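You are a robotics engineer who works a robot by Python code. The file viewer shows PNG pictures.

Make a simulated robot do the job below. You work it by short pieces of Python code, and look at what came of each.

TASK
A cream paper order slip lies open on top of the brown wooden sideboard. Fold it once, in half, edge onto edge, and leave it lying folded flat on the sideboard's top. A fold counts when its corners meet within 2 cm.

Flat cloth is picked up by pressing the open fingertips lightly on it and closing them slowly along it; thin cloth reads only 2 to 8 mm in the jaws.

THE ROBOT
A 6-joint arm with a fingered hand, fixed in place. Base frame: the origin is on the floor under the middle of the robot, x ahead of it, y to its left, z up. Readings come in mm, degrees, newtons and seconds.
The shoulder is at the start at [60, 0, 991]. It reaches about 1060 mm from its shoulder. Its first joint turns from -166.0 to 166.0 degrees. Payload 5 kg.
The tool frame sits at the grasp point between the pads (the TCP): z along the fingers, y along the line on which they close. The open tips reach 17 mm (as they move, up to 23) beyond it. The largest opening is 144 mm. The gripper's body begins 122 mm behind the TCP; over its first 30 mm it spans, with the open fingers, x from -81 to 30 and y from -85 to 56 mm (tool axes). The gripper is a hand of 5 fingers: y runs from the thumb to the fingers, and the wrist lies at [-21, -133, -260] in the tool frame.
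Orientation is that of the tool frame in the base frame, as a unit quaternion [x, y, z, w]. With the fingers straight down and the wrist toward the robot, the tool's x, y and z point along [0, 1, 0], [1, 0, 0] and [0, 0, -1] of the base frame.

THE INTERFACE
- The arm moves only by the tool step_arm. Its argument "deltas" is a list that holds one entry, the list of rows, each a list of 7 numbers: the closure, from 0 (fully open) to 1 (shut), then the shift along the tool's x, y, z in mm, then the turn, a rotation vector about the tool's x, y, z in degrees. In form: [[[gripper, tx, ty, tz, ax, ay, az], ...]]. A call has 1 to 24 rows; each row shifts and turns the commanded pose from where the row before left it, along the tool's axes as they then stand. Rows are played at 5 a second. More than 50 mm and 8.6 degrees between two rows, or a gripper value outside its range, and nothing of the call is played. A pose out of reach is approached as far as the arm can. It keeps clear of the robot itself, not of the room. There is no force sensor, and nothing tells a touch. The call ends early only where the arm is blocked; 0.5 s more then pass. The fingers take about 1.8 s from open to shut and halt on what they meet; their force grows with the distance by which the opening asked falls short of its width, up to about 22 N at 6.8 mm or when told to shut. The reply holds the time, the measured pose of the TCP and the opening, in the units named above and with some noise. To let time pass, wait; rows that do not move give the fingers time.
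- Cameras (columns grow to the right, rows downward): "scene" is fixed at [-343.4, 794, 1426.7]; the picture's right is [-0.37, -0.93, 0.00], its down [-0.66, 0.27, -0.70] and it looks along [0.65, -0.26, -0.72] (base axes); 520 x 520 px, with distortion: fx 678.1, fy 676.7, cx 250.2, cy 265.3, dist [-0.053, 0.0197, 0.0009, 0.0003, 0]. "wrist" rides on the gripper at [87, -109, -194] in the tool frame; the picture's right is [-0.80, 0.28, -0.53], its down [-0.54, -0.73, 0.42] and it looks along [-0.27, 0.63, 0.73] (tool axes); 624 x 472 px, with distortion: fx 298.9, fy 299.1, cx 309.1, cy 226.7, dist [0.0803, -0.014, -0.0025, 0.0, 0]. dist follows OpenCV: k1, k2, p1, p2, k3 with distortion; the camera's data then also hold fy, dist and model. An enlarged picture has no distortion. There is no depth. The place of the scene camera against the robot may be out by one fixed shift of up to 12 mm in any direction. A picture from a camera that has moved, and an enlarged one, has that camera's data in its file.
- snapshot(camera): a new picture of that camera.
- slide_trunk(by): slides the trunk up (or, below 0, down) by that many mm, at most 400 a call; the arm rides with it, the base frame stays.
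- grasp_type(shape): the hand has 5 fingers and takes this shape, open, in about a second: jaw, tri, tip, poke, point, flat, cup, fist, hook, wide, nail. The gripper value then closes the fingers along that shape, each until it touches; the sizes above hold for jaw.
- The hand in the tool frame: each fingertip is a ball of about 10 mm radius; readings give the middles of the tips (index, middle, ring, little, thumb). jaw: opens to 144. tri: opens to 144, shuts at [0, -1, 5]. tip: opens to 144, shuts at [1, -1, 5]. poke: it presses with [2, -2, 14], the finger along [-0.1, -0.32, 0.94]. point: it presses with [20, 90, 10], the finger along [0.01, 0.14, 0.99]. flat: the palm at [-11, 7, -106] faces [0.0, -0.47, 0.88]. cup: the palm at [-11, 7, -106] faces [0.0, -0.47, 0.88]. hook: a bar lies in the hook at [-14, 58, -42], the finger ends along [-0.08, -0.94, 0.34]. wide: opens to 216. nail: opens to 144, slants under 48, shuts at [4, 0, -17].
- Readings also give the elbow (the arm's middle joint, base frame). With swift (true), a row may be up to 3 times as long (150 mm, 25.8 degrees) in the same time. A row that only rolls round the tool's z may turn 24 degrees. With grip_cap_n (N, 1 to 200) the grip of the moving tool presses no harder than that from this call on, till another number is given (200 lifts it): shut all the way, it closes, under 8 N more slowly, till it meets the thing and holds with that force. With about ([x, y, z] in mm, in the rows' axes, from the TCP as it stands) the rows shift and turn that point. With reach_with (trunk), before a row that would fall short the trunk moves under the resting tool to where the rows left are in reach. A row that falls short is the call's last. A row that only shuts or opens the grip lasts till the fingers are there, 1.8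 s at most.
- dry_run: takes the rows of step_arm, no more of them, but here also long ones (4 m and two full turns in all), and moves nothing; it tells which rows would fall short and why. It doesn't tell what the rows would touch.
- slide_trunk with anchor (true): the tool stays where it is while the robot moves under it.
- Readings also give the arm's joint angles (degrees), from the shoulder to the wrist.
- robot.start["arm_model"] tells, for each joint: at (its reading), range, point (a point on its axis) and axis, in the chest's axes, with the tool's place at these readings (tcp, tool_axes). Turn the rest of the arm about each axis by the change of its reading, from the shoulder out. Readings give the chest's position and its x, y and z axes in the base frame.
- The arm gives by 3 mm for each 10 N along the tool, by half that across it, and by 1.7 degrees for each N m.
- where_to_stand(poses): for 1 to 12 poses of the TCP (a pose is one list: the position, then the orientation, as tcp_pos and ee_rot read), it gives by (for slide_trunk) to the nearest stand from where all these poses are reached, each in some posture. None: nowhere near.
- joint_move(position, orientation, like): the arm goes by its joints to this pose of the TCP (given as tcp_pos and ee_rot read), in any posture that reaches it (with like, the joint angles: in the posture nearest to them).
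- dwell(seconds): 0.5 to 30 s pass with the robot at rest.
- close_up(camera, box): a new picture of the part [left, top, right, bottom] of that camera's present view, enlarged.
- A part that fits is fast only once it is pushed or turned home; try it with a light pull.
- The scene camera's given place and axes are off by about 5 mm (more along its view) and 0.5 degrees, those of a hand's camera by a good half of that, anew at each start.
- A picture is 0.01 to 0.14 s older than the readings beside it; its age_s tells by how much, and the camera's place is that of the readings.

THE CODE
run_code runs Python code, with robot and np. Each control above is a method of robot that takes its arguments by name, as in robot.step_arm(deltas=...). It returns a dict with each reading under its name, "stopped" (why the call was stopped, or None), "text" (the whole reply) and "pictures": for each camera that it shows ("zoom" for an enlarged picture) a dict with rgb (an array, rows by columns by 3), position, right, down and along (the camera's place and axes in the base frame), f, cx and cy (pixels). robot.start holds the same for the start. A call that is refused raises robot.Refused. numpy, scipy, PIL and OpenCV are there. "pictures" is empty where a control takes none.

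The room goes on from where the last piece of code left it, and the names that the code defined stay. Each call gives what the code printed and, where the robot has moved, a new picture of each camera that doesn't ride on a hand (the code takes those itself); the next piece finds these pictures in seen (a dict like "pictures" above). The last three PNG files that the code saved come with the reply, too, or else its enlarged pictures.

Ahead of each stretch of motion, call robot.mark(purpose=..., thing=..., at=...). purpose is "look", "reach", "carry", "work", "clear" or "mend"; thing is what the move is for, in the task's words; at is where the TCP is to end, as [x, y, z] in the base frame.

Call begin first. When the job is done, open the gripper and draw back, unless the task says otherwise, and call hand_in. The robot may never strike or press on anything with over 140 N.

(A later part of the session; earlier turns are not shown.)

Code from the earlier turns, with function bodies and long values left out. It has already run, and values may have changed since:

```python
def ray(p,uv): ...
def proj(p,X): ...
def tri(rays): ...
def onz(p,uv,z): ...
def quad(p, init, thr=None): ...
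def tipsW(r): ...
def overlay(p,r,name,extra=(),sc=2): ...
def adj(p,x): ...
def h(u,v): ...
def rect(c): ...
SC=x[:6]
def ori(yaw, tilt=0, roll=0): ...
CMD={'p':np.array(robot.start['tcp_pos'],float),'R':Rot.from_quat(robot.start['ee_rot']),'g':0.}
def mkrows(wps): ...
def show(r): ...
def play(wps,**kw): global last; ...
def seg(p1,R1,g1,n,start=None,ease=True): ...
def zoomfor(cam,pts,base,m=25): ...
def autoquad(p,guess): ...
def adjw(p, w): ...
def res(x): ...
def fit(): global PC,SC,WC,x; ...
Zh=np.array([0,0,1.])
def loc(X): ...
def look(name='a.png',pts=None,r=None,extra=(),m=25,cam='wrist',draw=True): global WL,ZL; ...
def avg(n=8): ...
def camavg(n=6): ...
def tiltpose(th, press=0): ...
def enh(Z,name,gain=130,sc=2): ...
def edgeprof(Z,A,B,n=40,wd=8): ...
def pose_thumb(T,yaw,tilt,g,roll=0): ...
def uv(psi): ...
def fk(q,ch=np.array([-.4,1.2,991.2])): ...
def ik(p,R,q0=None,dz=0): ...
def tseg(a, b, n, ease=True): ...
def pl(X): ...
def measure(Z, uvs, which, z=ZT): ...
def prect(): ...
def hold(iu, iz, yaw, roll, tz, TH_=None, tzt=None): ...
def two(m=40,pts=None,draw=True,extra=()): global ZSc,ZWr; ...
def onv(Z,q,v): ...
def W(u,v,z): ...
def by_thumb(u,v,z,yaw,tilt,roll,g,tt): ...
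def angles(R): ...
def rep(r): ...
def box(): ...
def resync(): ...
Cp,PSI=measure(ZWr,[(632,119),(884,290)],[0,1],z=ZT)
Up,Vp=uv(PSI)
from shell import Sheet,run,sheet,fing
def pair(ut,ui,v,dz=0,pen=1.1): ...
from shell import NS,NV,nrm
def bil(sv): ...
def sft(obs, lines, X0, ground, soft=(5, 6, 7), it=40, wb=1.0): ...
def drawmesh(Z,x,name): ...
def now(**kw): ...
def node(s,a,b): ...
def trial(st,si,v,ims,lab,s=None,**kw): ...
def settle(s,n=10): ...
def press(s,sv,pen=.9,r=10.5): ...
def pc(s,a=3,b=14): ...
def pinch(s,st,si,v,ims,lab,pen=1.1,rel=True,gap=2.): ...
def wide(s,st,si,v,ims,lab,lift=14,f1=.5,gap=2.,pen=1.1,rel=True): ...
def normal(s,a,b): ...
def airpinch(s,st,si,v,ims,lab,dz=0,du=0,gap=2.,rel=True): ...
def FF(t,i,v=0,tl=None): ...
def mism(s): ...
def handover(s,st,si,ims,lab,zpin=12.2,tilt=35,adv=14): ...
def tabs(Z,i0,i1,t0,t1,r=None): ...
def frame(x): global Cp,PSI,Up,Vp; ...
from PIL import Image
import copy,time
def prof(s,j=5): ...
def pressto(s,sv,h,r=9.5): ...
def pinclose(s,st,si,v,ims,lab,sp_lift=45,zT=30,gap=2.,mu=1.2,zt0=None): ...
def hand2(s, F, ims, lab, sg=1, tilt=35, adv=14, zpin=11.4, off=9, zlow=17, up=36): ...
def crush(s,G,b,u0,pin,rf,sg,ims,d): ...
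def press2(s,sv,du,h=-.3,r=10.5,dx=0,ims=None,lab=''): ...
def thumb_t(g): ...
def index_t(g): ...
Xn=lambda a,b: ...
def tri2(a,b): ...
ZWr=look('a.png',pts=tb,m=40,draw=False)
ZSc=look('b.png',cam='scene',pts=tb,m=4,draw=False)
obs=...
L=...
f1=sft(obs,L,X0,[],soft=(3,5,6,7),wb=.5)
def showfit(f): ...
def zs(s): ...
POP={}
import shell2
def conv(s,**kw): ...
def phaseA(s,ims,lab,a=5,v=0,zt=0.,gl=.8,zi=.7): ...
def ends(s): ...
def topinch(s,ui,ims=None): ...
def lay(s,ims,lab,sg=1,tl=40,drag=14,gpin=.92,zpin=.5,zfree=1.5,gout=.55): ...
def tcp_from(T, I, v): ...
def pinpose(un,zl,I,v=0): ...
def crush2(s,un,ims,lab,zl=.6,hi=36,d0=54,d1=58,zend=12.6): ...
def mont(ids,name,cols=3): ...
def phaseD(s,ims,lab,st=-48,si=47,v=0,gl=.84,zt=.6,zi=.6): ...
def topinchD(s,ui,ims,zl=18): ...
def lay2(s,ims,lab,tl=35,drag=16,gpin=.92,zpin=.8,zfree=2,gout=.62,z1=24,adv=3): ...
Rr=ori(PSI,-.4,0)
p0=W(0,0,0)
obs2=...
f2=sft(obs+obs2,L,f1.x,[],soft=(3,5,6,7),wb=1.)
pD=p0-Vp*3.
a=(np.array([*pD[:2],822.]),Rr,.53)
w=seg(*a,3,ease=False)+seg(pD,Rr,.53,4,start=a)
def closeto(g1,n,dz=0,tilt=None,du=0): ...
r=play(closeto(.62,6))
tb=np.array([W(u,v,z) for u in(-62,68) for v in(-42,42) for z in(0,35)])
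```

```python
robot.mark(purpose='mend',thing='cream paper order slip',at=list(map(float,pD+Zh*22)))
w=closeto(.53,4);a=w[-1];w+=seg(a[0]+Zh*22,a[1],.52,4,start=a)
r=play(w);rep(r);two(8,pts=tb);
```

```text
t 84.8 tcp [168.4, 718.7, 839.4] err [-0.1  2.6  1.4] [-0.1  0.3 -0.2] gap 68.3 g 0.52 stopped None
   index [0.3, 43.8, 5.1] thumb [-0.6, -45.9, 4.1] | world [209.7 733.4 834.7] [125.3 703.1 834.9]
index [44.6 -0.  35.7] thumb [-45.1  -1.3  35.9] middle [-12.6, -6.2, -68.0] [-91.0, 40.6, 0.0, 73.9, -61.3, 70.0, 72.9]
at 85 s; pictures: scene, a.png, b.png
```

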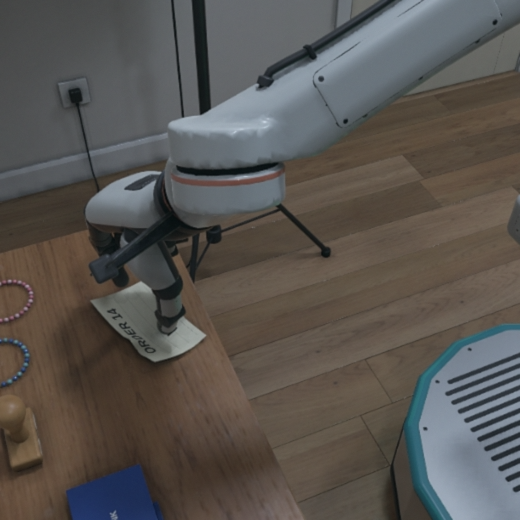

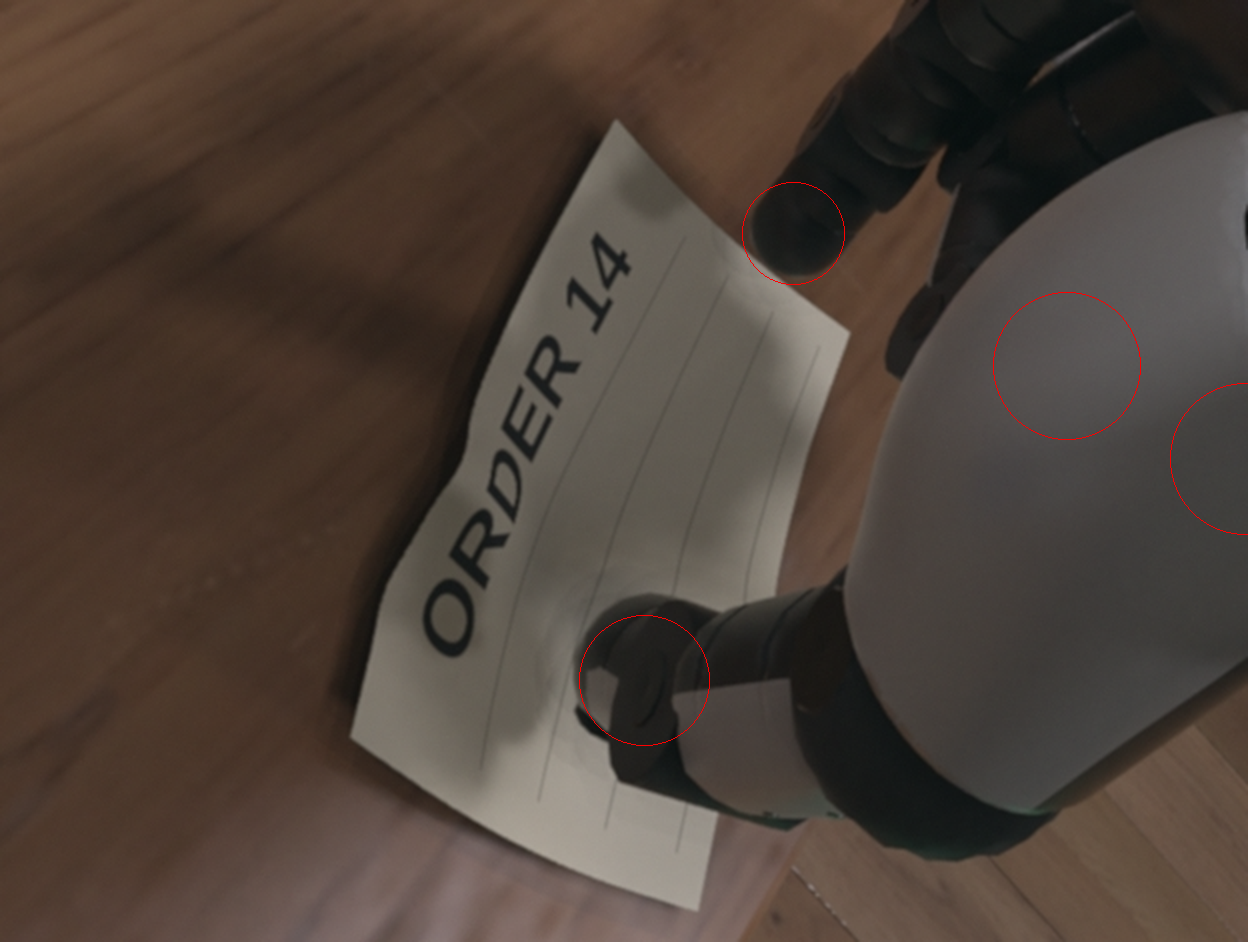

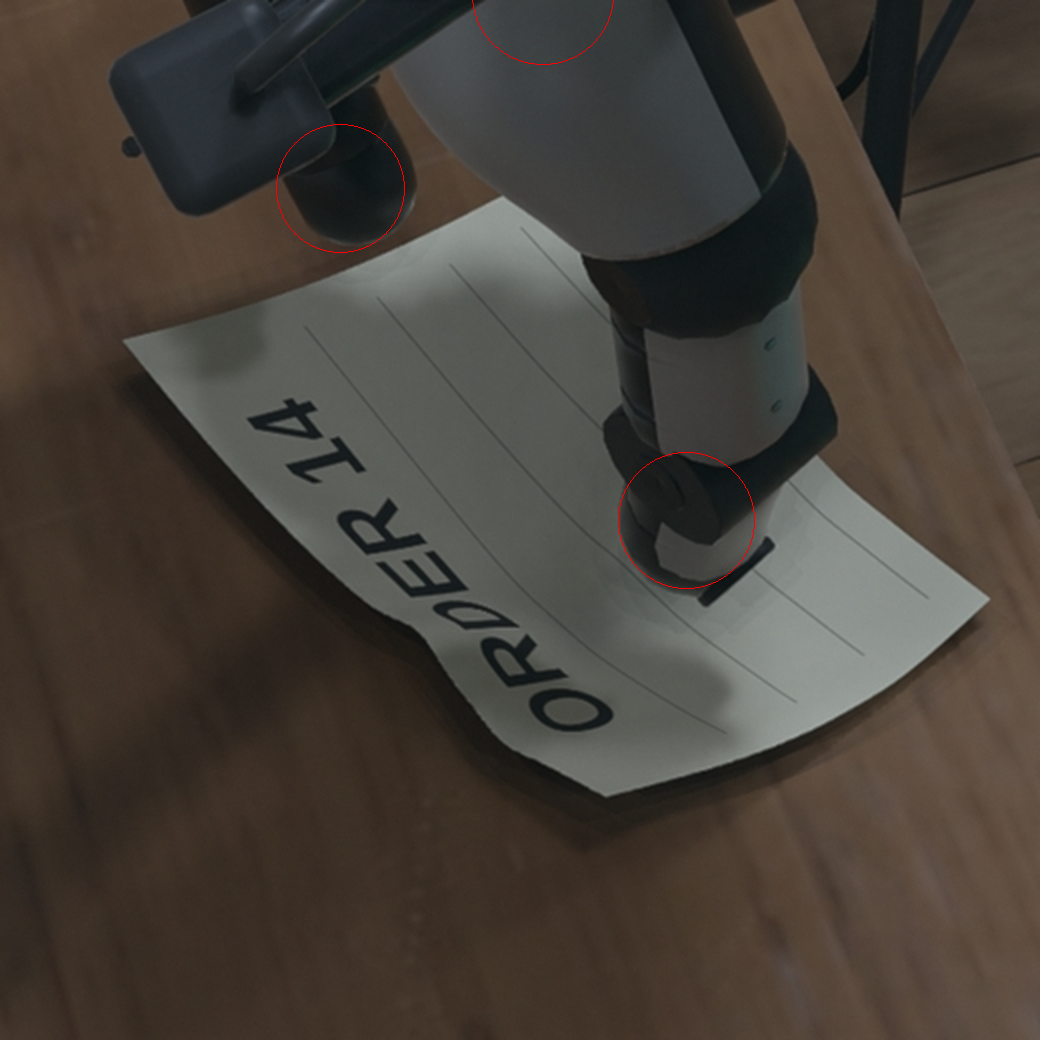

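```python
ZSc['w']=.6
obs=[(ZWr,(616,119),(63.5,38.1)),(ZWr,(850,333),(63.5,-38.1)),(ZWr,(350,737),(-63.5,38.1)),(ZWr,(698,911),(-63.5,-38.1)),
(ZWr,(685,238),(56,9.1)),(ZWr,(728,276),(56,-4.6)),(ZWr,(773,312),(56,-18.3)),(ZWr,(818,347),(56,-32)),
(ZWr,(481,770),(-56,9.1)),(ZWr,(540,801),(-56,-4.6)),(ZWr,(605,829),(-56,-18.3)),(ZWr,(677,852),(-56,-32)),
(ZSc,(123,340),(63.5,38.1)),(ZSc,(606,797),(-63.5,38.1)),(ZSc,(990,599),(-63.5,-38.1)),
(ZSc,(304,326),(56,9.1)),(ZSc,(377,298),(56,-4.6)),(ZSc,(450,264),(56,-18.3)),(ZSc,(521,228),(56,-32)),
(ZSc,(727,734),(-56,9.1)),(ZSc,(796,702),(-56,-4.6)),(ZSc,(864,655),(-56,-18.3)),(ZSc,(928,597),(-56,-32)),(ZSc,(416,630),(-15.9,38.1)),(ZWr,(464,461),(-15.9,38.1))]
L=[(ZWr,q,38.1) for q in[(565,214),(511,312),(474,400),(440,495),(390,575),(372,650)]]+[(ZSc,q,38.1) for q in[(205,442),(280,522),(370,606),(455,685),(500,742),(550,768)]]
L+=[(ZWr,q,-38.1) for q in[(815,425),(790,510),(778,590),(716,815)]]+[(ZSc,q,-38.1) for q in[(825,462),(880,514),(935,558)]]
L+=[(ZWr,q,9.1) for q in[(630,342),(565,472),(530,565),(500,670)]]+[(ZSc,q,9.1) for q in[(400,450),(480,545),(560,622),(640,682)]]
L+=[(ZWr,q,-4.6) for q in[(680,372),(630,485),(600,575),(560,705)]]+[(ZSc,q,-4.6) for q in[(470,405),(560,500),(615,553),(720,645)]]
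L+=[(ZWr,q,-18.3) for q in[(730,410),(695,505),(675,590)]]+[(ZSc,q,-18.3) for q in[(520,338),(600,415),(790,600)]]
L+=[(ZWr,q,-32) for q in[(785,435),(760,520),(746,595)]]+[(ZSc,q,-32) for q in[(590,300),(820,510),(875,557)]]
f3=sft(obs,L,f2.x,[],soft=(3,6),wb=1.5)
showfit(f3);drawmesh(ZWr,f3.x,'a.png');drawmesh(ZSc,f3.x,'b.png')
Q=np.array([pl(X) for X in f3.x]).reshape(NS,NV,3);print(Q[[0,3,6,9,12,16],:,2].round(0))
```

```text
rms 0.84
z
[[ 3.  4.  4.  5.  8. 11. 14.  9.  5.  2.  1.  1.  1.  0.  1.  1.  2.]
 [ 3.  2.  2.  3.  5.  7. 11.  6.  3.  1.  1.  1.  1.  1.  1.  1.  2.]
 [ 6.  4.  3.  2.  2.  2.  5.  2.  1.  1.  1.  1.  2.  2.  3.  4.  5.]
 [15. 13. 11.  9.  7.  6.  5.  5.  5.  6.  7.  8.  8.  9. 10. 11. 12.]
 [22. 20. 18. 16. 16. 16. 17. 16. 14. 14. 14. 15. 16. 16. 16. 17. 18.]]
corners [-64.2 -38.9   3.4] [-67.8  33.2  22.3] [ 56.6 -36.2   1.6] [57.1 37.5 17.9] mid [-67.4  -1.3   6.1] [-5.9  3.4  0.6] [57.3  1.6  5.4]
[[ 3.  3.  3.  3.  4.  6.  9. 12. 15. 19. 22.]
 [ 5.  4.  3.  2.  1.  2.  3.  5.  9. 12. 16.]
 [14. 12. 11.  9.  7.  5.  3.  2.  5. 11. 17.]
 [ 2.  1.  1.  1.  0.  1.  1.  3.  6. 10. 14.]
 [ 1.  1.  1.  1.  1.  2.  3.  5.  8. 12. 16.]
 [ 2.  1.  2.  3.  4.  5.  7.  9. 12. 15. 18.]]
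at 85 s; pictures: a.png, b.png
```

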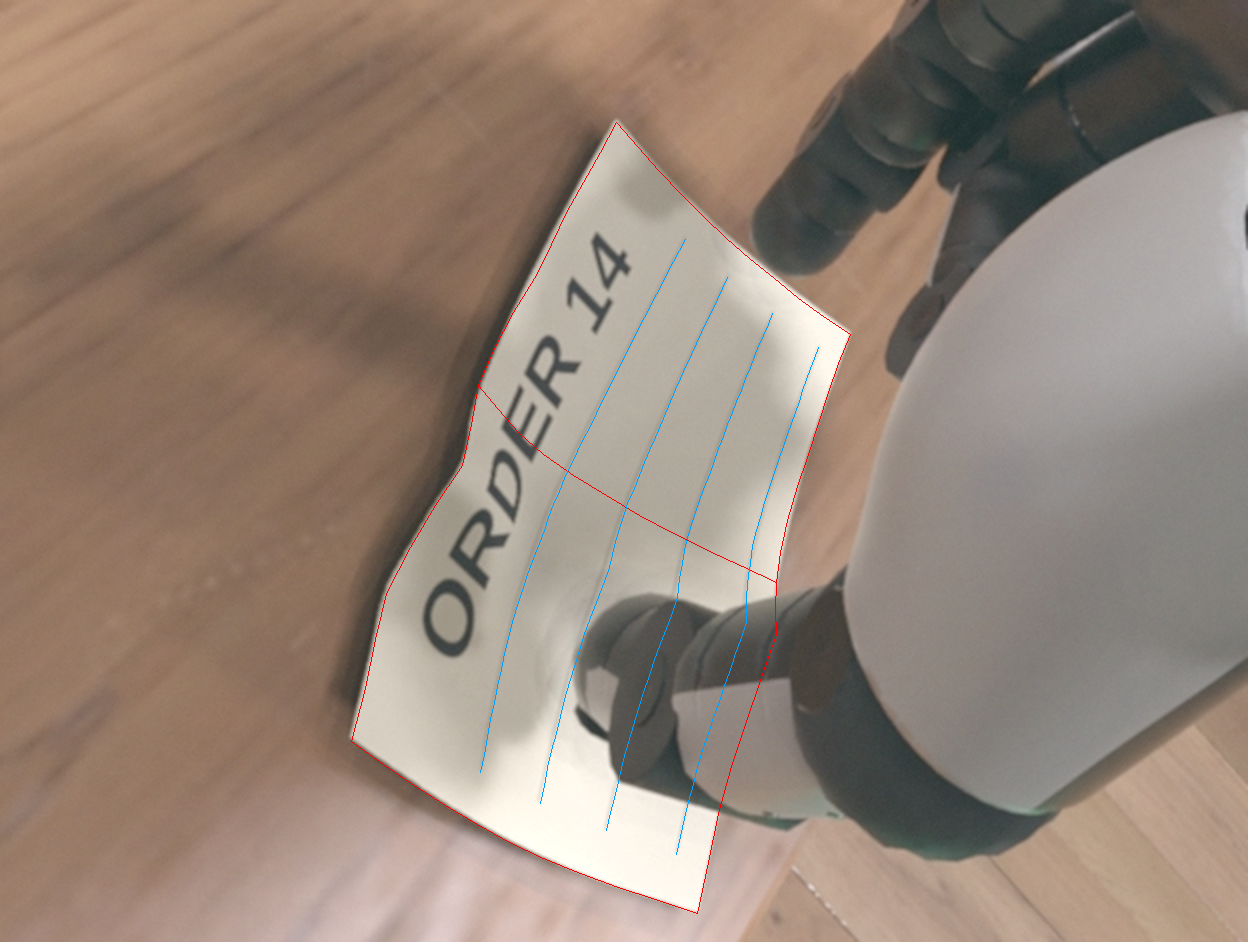

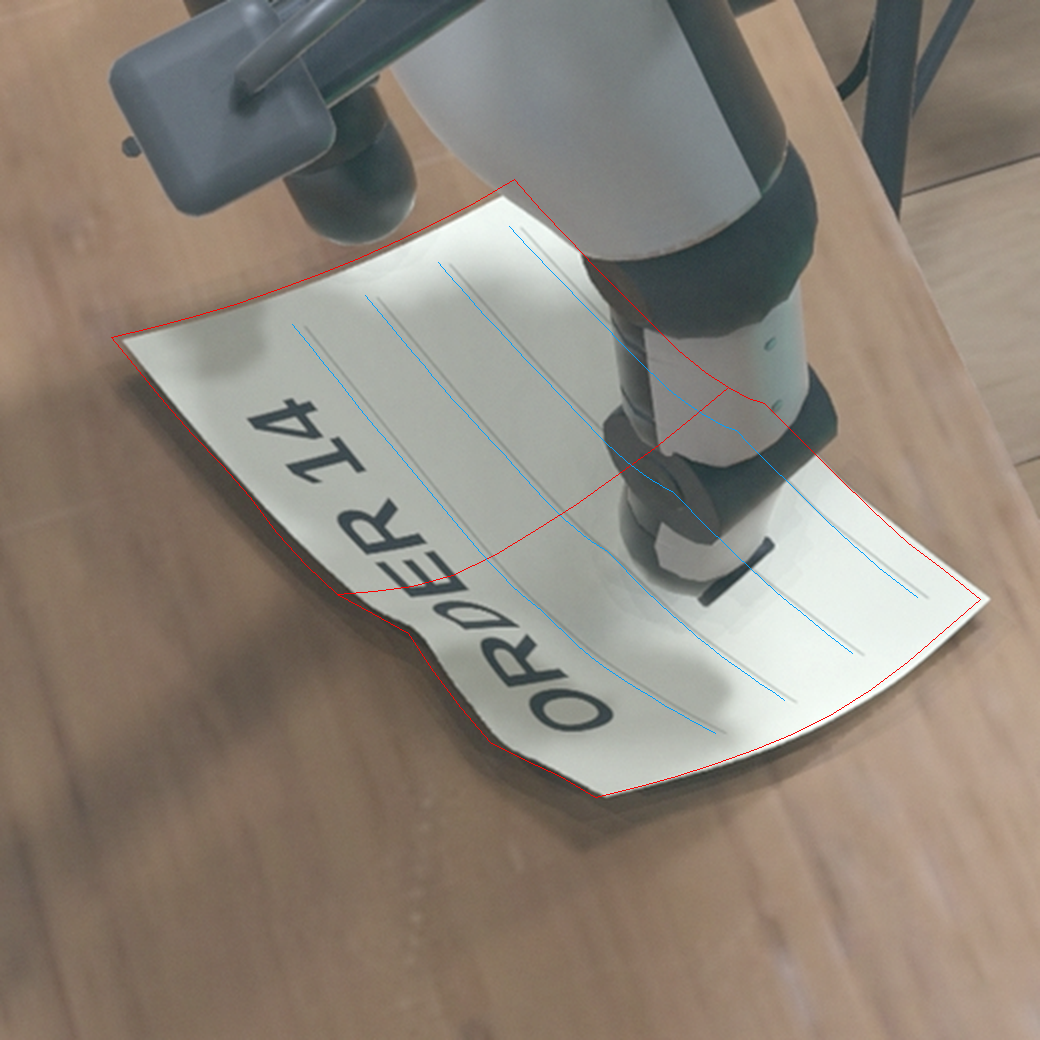

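```python
def conv(s,**kw):
    n=shell2.Sheet(thy=kw.pop('thy',40),ks=kw.pop('ks',150));n.x=s.x.copy();n.th0=s.th0.copy()
    for k,v in kw.items():setattr(n,k,v)
    return n
def balls(s,A,B,n,it=8):
    A=np.array(A,float);B=np.array(B,float)
    for k in range(1,n+1):s.step([(q[:3],np.array([0,0,1.]),q[3],1.2) for q in A+(B-A)*k/n],it)
def sett(s,n=14):
    s.F=None
    for _ in range(n):s.step([])
def plast(s):
    m=s.m[s.H[:,:2]];k=np.nonzero((np.abs(s.th0)>np.radians(6))&(np.abs(m[:,0,0]-m[:,1,0])>.1))[0]
    print([(tuple(m[i].mean(0).round().astype(int).tolist()),'L' if abs(m[i,0,1]-m[i,1,1])<.1 else 'D',int(np.degrees(s.th0[i]))) for i in k])
t0=time.time();ims=[];HI={}
for lab,key,pen in(('a',(150,40,-5),3.),('b',(150,40,-5),5.)):
    s=conv(POP[key]);s.x[:,:2]-=s.x[8*NV+5,:2];sett(s,3)
    T=node(s,-46,1);I=node(s,46,1);f=lambda d,z:[[T[0]+d,T[1],11.7+z,10.5],[I[0],I[1],10.2+z,9]]
    balls(s,f(0,14),f(0,-pen),18);ims.append(s.draw('down'));balls(s,f(0,-pen),f(16,-pen),22);ims.append(s.draw('push'));zs(s)
    balls(s,f(16,-pen),f(-1,-pen),18);balls(s,f(-1,-pen),f(-1,20),16);sett(s);ims.append(s.draw('free'));zs(s);pc(s,3,10);plast(s);HI[lab]=s
sheet(ims,'sim.png',3);print(time.time()-t0)
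```

```text
[[ 1.  1.  1.  1.  1.  5. 13. 14. 15. 12.  8.  3.  1.  1.  1.  1.  2.]
 [ 1.  1.  1.  1.  1.  5. 13. 14. 15. 12.  8.  4.  1.  1.  1.  1.  1.]
 [ 2.  1. -0. -1.  1.  6. 14. 14. 15. 12.  8.  4.  1. -1. -1.  0.  2.]
 [ 2.  1.  1.  1.  1.  7. 13. 15. 15. 12.  8.  4.  1.  1.  1.  1.  2.]
 [ 2.  1.  1.  1.  1.  6. 13. 15. 15. 12.  8.  4.  1.  1.  1.  2.  3.]]
[[1. 1. 1. 1. 1. 1. 4. 2. 2. 2. 1. 1. 1. 1. 1. 1. 1.]
 [1. 1. 1. 1. 1. 1. 4. 2. 2. 1. 1. 1. 1. 1. 1. 1. 1.]
 [1. 1. 1. 1. 1. 1. 3. 2. 3. 3. 2. 1. 1. 1. 1. 1. 1.]
 [1. 2. 2. 3. 3. 4. 4. 4. 4. 3. 3. 2. 1. 1. 1. 1. 1.]
 [1. 1. 1. 2. 2. 2. 4. 3. 3. 3. 2. 2. 2. 1. 1. 1. 1.]]
[[  0.   0. -33.  49. -10.   0.   0.]
 [  0.  -1. -16.  49. -11.   0.   0.]
 [  0.   0.  -7.  49.  -9.   0.   0.]
 [  0. -16.  -1.  23.  -3.   0.   0.]
 [  0.  -1.  -5.  46.  -0.   0.   0.]]
[((-20, 4), 'D', -28), ((-20, 11), 'D', 10), ((-12, 4), 'D', -27), ((-12, 19), 'D', -6)]
[[ 4.  2.  1.  1.  4. 12. 19. 20. 18. 14. 11. 11. 12. 12.  8.  6.  5.]
 [ 3.  1.  1.  1.  1.  9. 16. 15. 13.  9.  6.  6.  7.  6.  3.  2.  2.]
 [ 5.  2. -1. -3. -0.  4. 11.  8.  5.  3.  3.  2.  0. -2. -3. -1.  3.]
 [ 8. 10. 11. 10.  8.  7.  5.  5.  5.  6.  5.  5.  4.  4.  4.  4.  4.]
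 [21. 23. 24. 23. 22. 21. 20. 19. 18. 17. 16. 16. 16. 15. 15. 15. 14.]]
[[ 6.  5.  3.  2.  1.  3.  8.  5.  3.  2.  2.  1.  1.  2.  2.  2.  3.]
 [ 6.  4.  3.  2.  1.  2.  6.  3.  2.  1.  1.  1.  1.  1.  2.  2.  3.]
 [ 6.  5.  3.  1.  1.  1.  4.  2.  1.  1.  1.  1.  1.  1.  1.  2.  2.]
 [ 7.  7.  7.  6.  4.  3.  1.  1.  1.  1.  1.  2.  2.  2.  2.  2.  2.]
 [12. 12. 12. 10.  9.  8.  7.  5.  4.  4.  4.  4.  4.  4.  3.  3.  3.]]
[[  0. -20. -33.  49. -10.   0.   0.]
 [  0. -16. -16.  54. -11.   0.   0.]
 [  0.   0.  -7.  54.  -9.   0.   0.]
 [  0.   0.  -1.  35.  -3.   0.   0.]
 [  0.   0.  -5.  41.  -0.   0.   0.]]
[((-60, 19), 'D', -9), ((-52, -11), 'D', -8), ((-52, 11), 'D', -41), ((-44, 11), 'D', -15), ((-36, 4), 'D', -8), ((-28, 11), 'D', -18), ((-20, 4), 'D', -23), ((-20, 11), 'D', 10), ((-20, 19), 'D', -47), ((-12, 4), 'D', -27), ((-12, 19), 'D', -6), ((-12, 27), 'D', -6), ((52, 11), 'D', -23)]
19.551491022109985
at 85 s; pictures: sim.png
```

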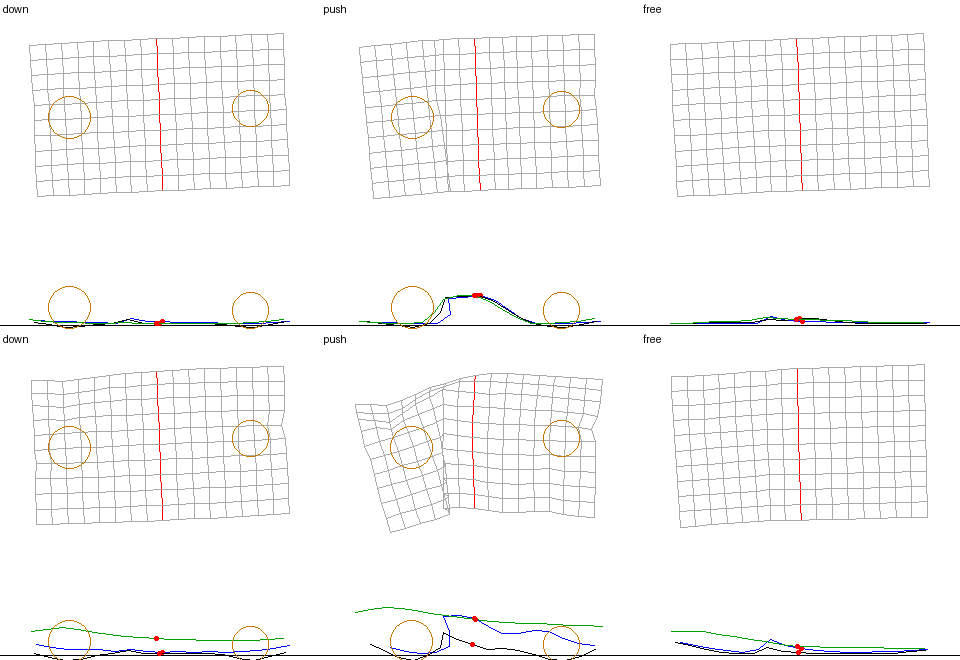

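```python
def fitrest(f,crease,n=10,rad=14):
    s=shell2.Sheet(thy=40,ks=150);X=np.array([pl(X) for X in f.x])-[0,0,.3];X[:,:2]-=X[8*NV+5,:2];X[:,2]=np.maximum(X[:,2],.6);s.x=X.copy();tf=s.ang(X)
    m=s.m[s.H[:,:2]];c=m.mean(1);tr=np.abs(m[:,0,0]-m[:,1,0])<.1
    sub=(np.hypot(c[:,0]+16,c[:,1]-15)<rad)|((np.abs(c[:,0]+39.7)<.2)&(c[:,1]>15))
    s.setline(6,crease);s.setline(5,[-33,-25,-20,-16,-10,-7,-3,0,0,0]);s.setline(7,[-10]*6+[-3]*4)
    free=sub&~((np.abs(c[:,0]+15.9)<.2)&tr&(np.abs(c[:,1]-15)>10))
    s.th0[free]=tf[free]*1.3;thy=s.thy0.copy();s.thy0=thy*9
    for k in range(n):
        s.x=X.copy();s.v=0;sett(s,7);s.th0[free]+=.8*(tf-s.ang(s.x))[free]
    s.thy0=thy;sett(s,10);print('dev',np.abs(s.x[:,2]-X[:,2]).max().round(1));return s
t0=time.time();HY={}
for lab,cr in(('hi',[80,78,74,68,60,45,25,25,55,60]),('lo',[50,50,48,45,40,30,15,15,45,50])):
    s=fitrest(f3,cr);zs(s);pc(s,3,10);plast(s);HY[lab]=s
print(time.time()-t0)
```

```text
dev 6.4
[[ 1.  1.  1.  2.  3.  4. 10.  5.  3.  2.  1.  1.  1.  1.  1.  1.  1.]
 [ 1.  1.  1.  1.  2.  3.  8.  4.  2.  1.  1.  1.  1.  1.  1.  1.  2.]
 [ 3.  2.  1.  1.  1.  1.  4.  1.  1.  1.  1.  1.  2.  2.  3.  3.  4.]
 [11.  9.  8.  6.  5.  4.  4.  4.  4.  4.  5.  5.  6.  7.  7.  8.  9.]
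 [18. 16. 15. 13. 13. 13. 14. 13. 12. 12. 11. 11. 12. 12. 12. 13. 13.]]
[[  0.   0. -33.  80. -10.   0.   0.]
 [  0.   0. -16.  68. -10.   0.   0.]
 [  0.   0.  -5.  45. -15.   0.   0.]
 [-24.   0.  -8.  -9.  -7.   0.   0.]
 [-41.   0.   0.  55.  -3.   0.   0.]]
[((-28, 8), 'L', -26), ((-28, 11), 'D', -27), ((-28, 15), 'L', -29), ((-28, 19), 'D', -14), ((-20, 4), 'D', -34), ((-20, 8), 'L', -25), ((-20, 15), 'L', -57), ((-20, 19), 'D', -6), ((-20, 23), 'L', -35), ((-20, 27), 'D', -9), ((-12, 4), 'D', -39), ((-12, 8), 'L', -14), ((-12, 15), 'L', -57), ((-12, 23), 'L', -38), ((-12, 27), 'D', -9), ((-4, 11), 'D', -9), ((-4, 15), 'L', -37), ((-4, 19), 'D', -20)]
dev 5.6
[[ 1.  1.  2.  3.  4.  6. 10.  7.  5.  3.  2.  1.  1.  1.  1.  1.  1.]
 [ 1.  1.  1.  1.  2.  4.  8.  5.  3.  2.  1.  1.  1.  1.  1.  1.  1.]
 [ 3.  2.  1.  1.  1.  2.  4.  2.  1.  1.  1.  1.  1.  1.  2.  2.  2.]
 [11.  9.  8.  6.  5.  4.  4.  4.  4.  4.  4.  5.  5.  6.  6.  7.  7.]
 [18. 16. 15. 13. 13. 13. 14. 13. 12. 11. 11. 11. 11. 11. 11. 12. 12.]]
[[  0.   0. -33.  50. -10.   0.   0.]
 [  0.   0. -16.  45. -10.   0.   0.]
 [  0.   0. -21.  30. -31.   0.   0.]
 [-25.   0. -12.  -8. -11.   0.   0.]
 [-42.   0.   0.  50.  -3.   0.   0.]]
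[((-28, 8), 'L', -19), ((-28, 11), 'D', -36), ((-28, 15), 'L', -29), ((-28, 19), 'D', -12), ((-20, 4), 'D', -40), ((-20, 8), 'L', -18), ((-20, 11), 'D', 24), ((-20, 15), 'L', -71), ((-20, 19), 'D', -14), ((-20, 23), 'L', -39), ((-20, 27), 'D', -11), ((-12, 4), 'D', -36), ((-12, 8), 'L', -8), ((-12, 11), 'D', 24), ((-12, 15), 'L', -71), ((-12, 19), 'D', -12), ((-12, 23), 'L', -41), ((-12, 27), 'D', -10), ((-4, 11), 'D', -20), ((-4, 15), 'L', -35), ((-4, 19), 'D', -17)]
19.987216234207153
at 85 s; pictures: none, as the robot has not moved
```

```python
def tryp(s,sT,sI,ims,lab,pen=2.,push=26,dirv=0):
    T=node(s,*sT);I=node(s,*sI);f=lambda d,z:[[T[0]+d,T[1]+dirv*d,11.7+z,10.5],[I[0],I[1],10.2+z,9]]
    top=max(T[2],I[2])+6;s.F=None
    balls(s,f(0,top),f(0,-pen),int(top)+6);ims.append(s.draw(lab+' down'));balls(s,f(0,-pen),f(push/2,-pen),int(push*.7));ims.append(s.draw('push'));balls(s,f(push/2,-pen),f(push,-pen),int(push*.6));ims.append(s.draw('push2'))
    return f
t0=time.time();ims=[]
for hy in('hi','lo'):
  for lab,a,b in(('v15',(-46,15),(46,15)),('v22',(-46,22),(46,22)),('diag',(-46,-5),(40,28))):
    s=copy.deepcopy(HY[hy]);tryp(s,a,b,ims,hy+' '+lab)
sheet(ims,'sim.png',6);print(time.time()-t0)
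```

```text
31.026167631149292
at 85 s; pictures: sim.png
```

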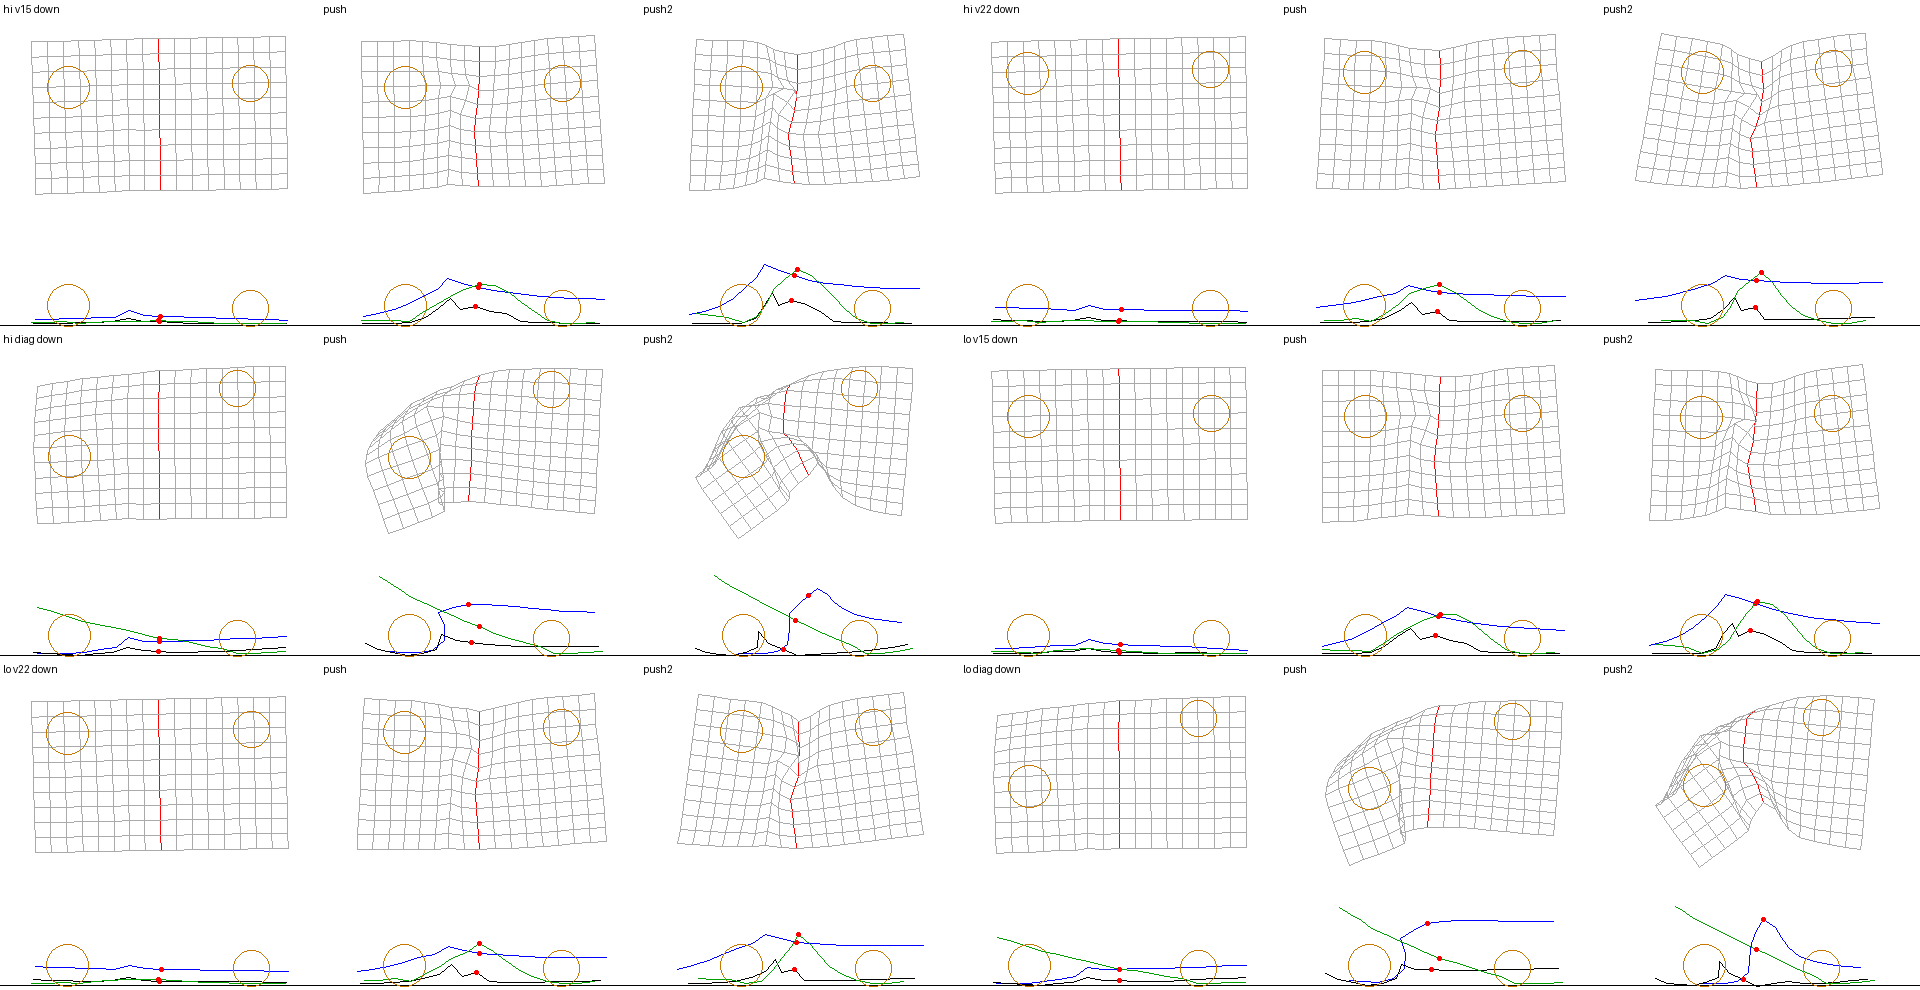

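```python
def row(s,sv,offs,ims,lab,pen=2.,dz=None):
    X=node(s,*sv);dz=dz or [0]*len(offs);v0=node(s,sv[0],0)[1]+sv[1]
    f=lambda z:[[X[0],v0+o,10.2+z+d,9] for o,d in zip(offs,dz)];s.F=None
    balls(s,f(22),f(-pen),30);balls(s,f(-pen),f(-pen),4);ims.append(s.draw(lab+' iron'));balls(s,f(-pen),f(22),22);sett(s);ims.append(s.draw('free'));print(lab);zs(s)
t0=time.time();ims=[];IR={}
HY['b']=HI['b']
for hy in('hi','lo'):
  for lab,sv,offs,pen,dz in(('tri',(-15.9,28),[0,-25],4,None),('jaw',(-15.9,28),[0,-25,-48],4,[3.6,0,3.2])):
    s=copy.deepcopy(HY[hy]);row(s,sv,offs,ims,hy+' '+lab,pen,dz);IR[hy,lab]=copy.deepcopy(s);tryp(s,(-46,0),(46,0),ims,'',pen=1.2)
sheet(ims,'sim.png',5);print(time.time()-t0)
```

```text
hi tri
[[10. 10.  9.  8.  8.  8. 12.  8.  5.  4.  3.  3.  2.  2.  2.  2.  2.]
 [ 9.  8.  7.  6.  5.  5.  9.  5.  3.  2.  2.  1.  1.  1.  1.  1.  1.]
 [ 9.  7.  6.  4.  3.  2.  3.  1.  1.  1.  1.  1.  1.  1.  1.  1.  1.]
 [16. 14. 12.  9.  9.  8.  7.  5.  4.  4.  4.  4.  4.  4.  4.  4.  4.]
 [21. 19. 17. 14. 14. 14. 14. 11. 10.  9.  9.  8.  8.  8.  7.  7.  7.]]
hi jaw
[[ 8.  7.  7.  6.  6.  6.  9.  6.  5.  4.  3.  3.  2.  2.  2.  2.  2.]
 [ 7.  6.  5.  5.  4.  4.  7.  4.  3.  2.  2.  1.  1.  1.  1.  1.  1.]
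 [ 7.  6.  4.  3.  2.  1.  2.  1.  1.  1.  1.  1.  1.  1.  1.  1.  1.]
 [13. 12. 10.  8.  8.  6.  6.  4.  3.  3.  3.  3.  3.  3.  3.  3.  3.]
 [18. 17. 15. 12. 13. 13. 13. 11.  9.  8.  7.  7.  7.  6.  6.  6.  6.]]
lo tri
[[ 3.  2.  1.  1.  1.  1.  5.  3.  2.  1.  1.  1.  1.  1.  1.  1.  1.]
 [ 4.  2.  1.  1.  1.  1.  5.  2.  1.  1.  1.  1.  1.  1.  1.  1.  1.]
 [ 7.  5.  3.  2.  1.  1.  3.  1.  1.  1.  1.  1.  1.  2.  2.  2.  2.]
 [12. 10.  8.  5.  4.  3.  2.  2.  2.  2.  3.  3.  3.  4.  4.  4.  5.]
 [16. 13. 11.  8.  8.  8.  8.  7.  6.  6.  6.  6.  6.  6.  6.  7.  7.]]
lo jaw
[[ 7.  6.  6.  5.  5.  5.  8.  5.  4.  3.  3.  3.  2.  2.  2.  2.  2.]
 [ 6.  5.  5.  4.  4.  3.  6.  3.  2.  2.  2.  1.  1.  1.  1.  1.  1.]
 [ 7.  5.  4.  3.  2.  1.  2.  1.  1.  1.  1.  1.  1.  1.  1.  1.  1.]
 [13. 11. 10.  7.  7.  5.  4.  3.  2.  2.  2.  2.  2.  2.  2.  2.  2.]
 [18. 16. 14. 11. 12. 11. 11.  9.  7.  6.  5.  5.  4.  4.  4.  4.  4.]]
50.78403615951538
at 85 s; pictures: sim.png
```

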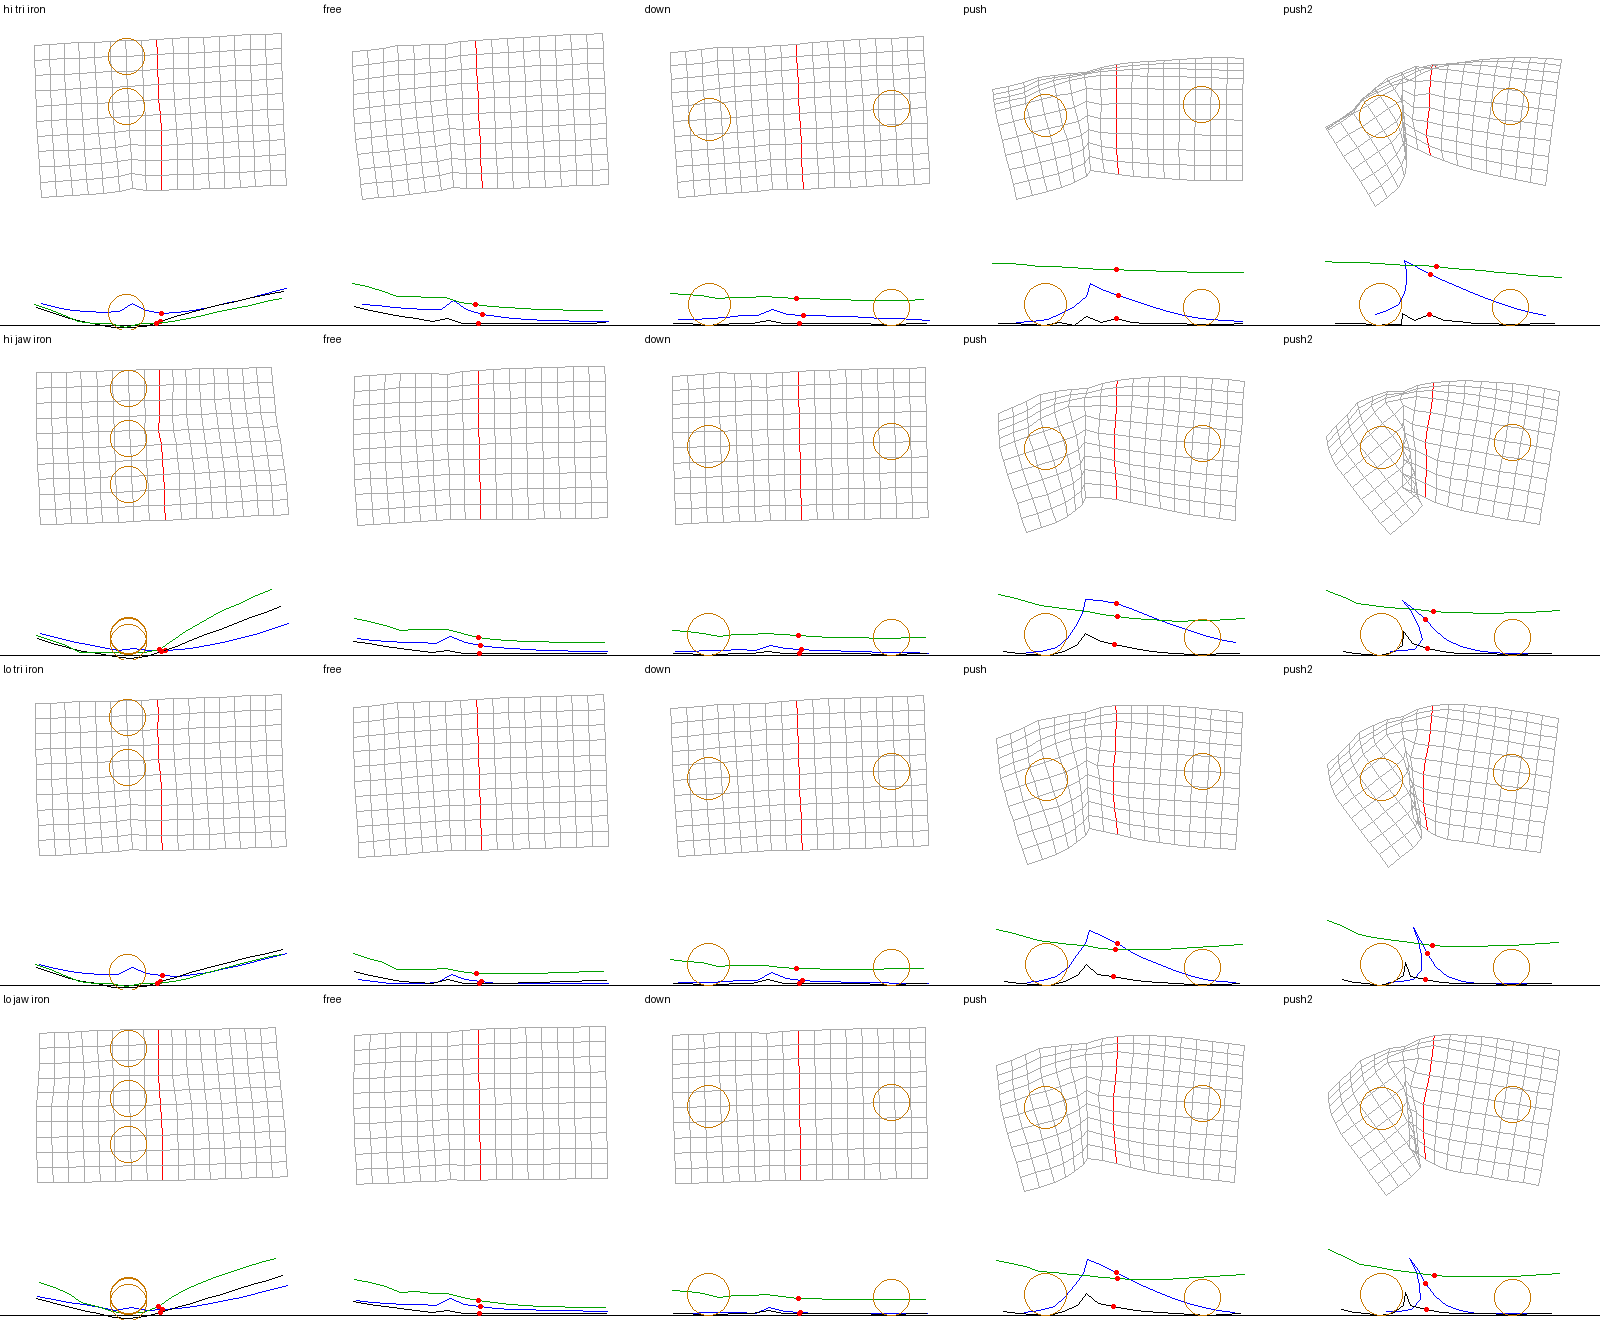

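```python
S=robot.snapshot(camera='scene')['pictures']['scene'];Z=robot.close_up(camera='scene',box=[90,100,350,360])['pictures']['zoom'];ZE=adj(Z,SC);enh(ZE,'a.png',170)
Wp=robot.snapshot(camera='wrist')['pictures']['wrist'];Z=robot.close_up(camera='wrist',box=[200,0,624,320])['pictures']['zoom'];ZEw=adjw(Z,WC);enh(ZEw,'b.png',170)
s0i=Image.open('pics/001_scene.png');s0i.resize((1040,1040)).save('c.png')
```

```text
at 85 s; pictures: a.png, b.png, c.png
```

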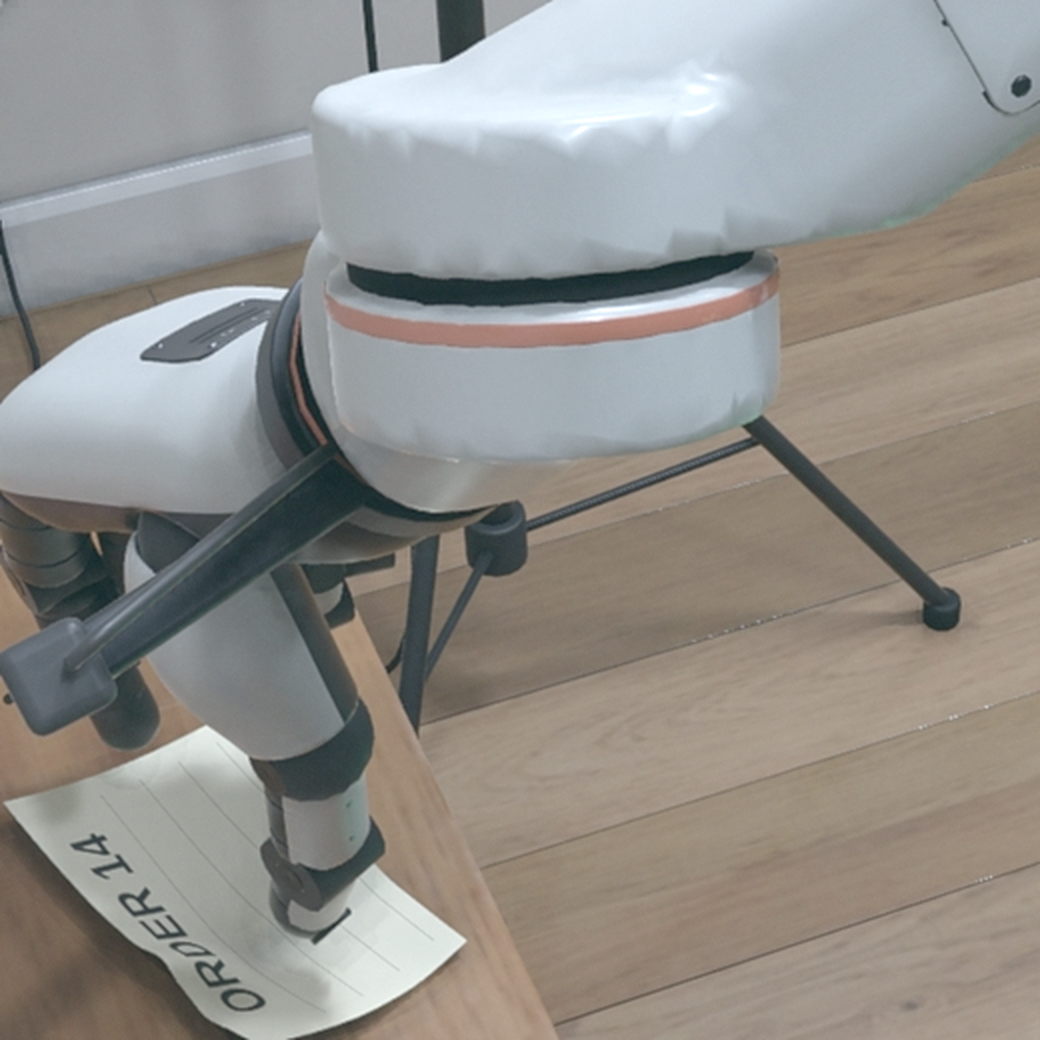

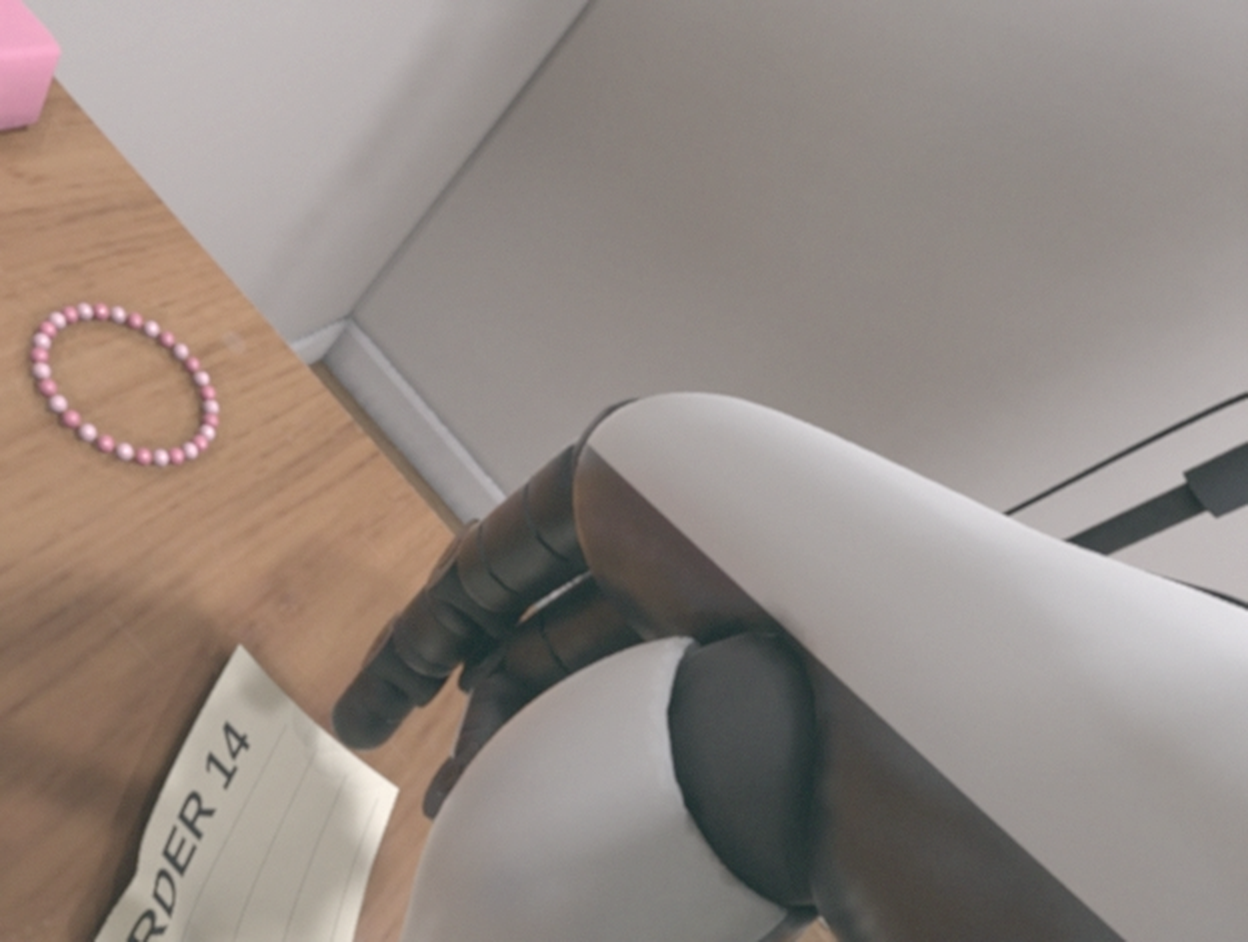

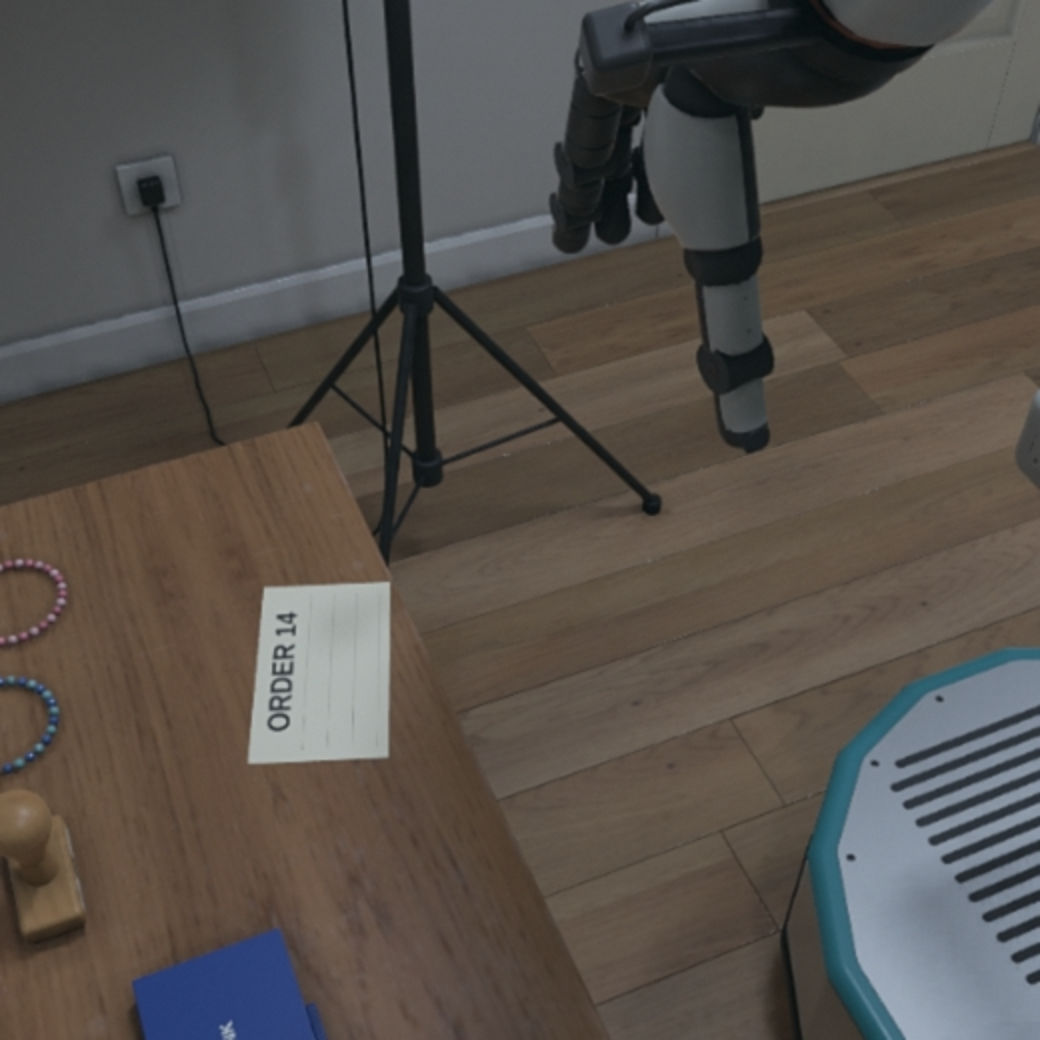

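```python
t0=time.time();ims=[]
for hy in('hi','lo'):
  for v in(10,15,20):
    s=copy.deepcopy(HY[hy]);tryp(s,(-60,v),(60,v),ims,hy+' v%d'%v,pen=.6,push=34)
sheet(ims,'sim.png',6);print(time.time()-t0)
```

```text
45.95153260231018
at 85 s; pictures: sim.png
```

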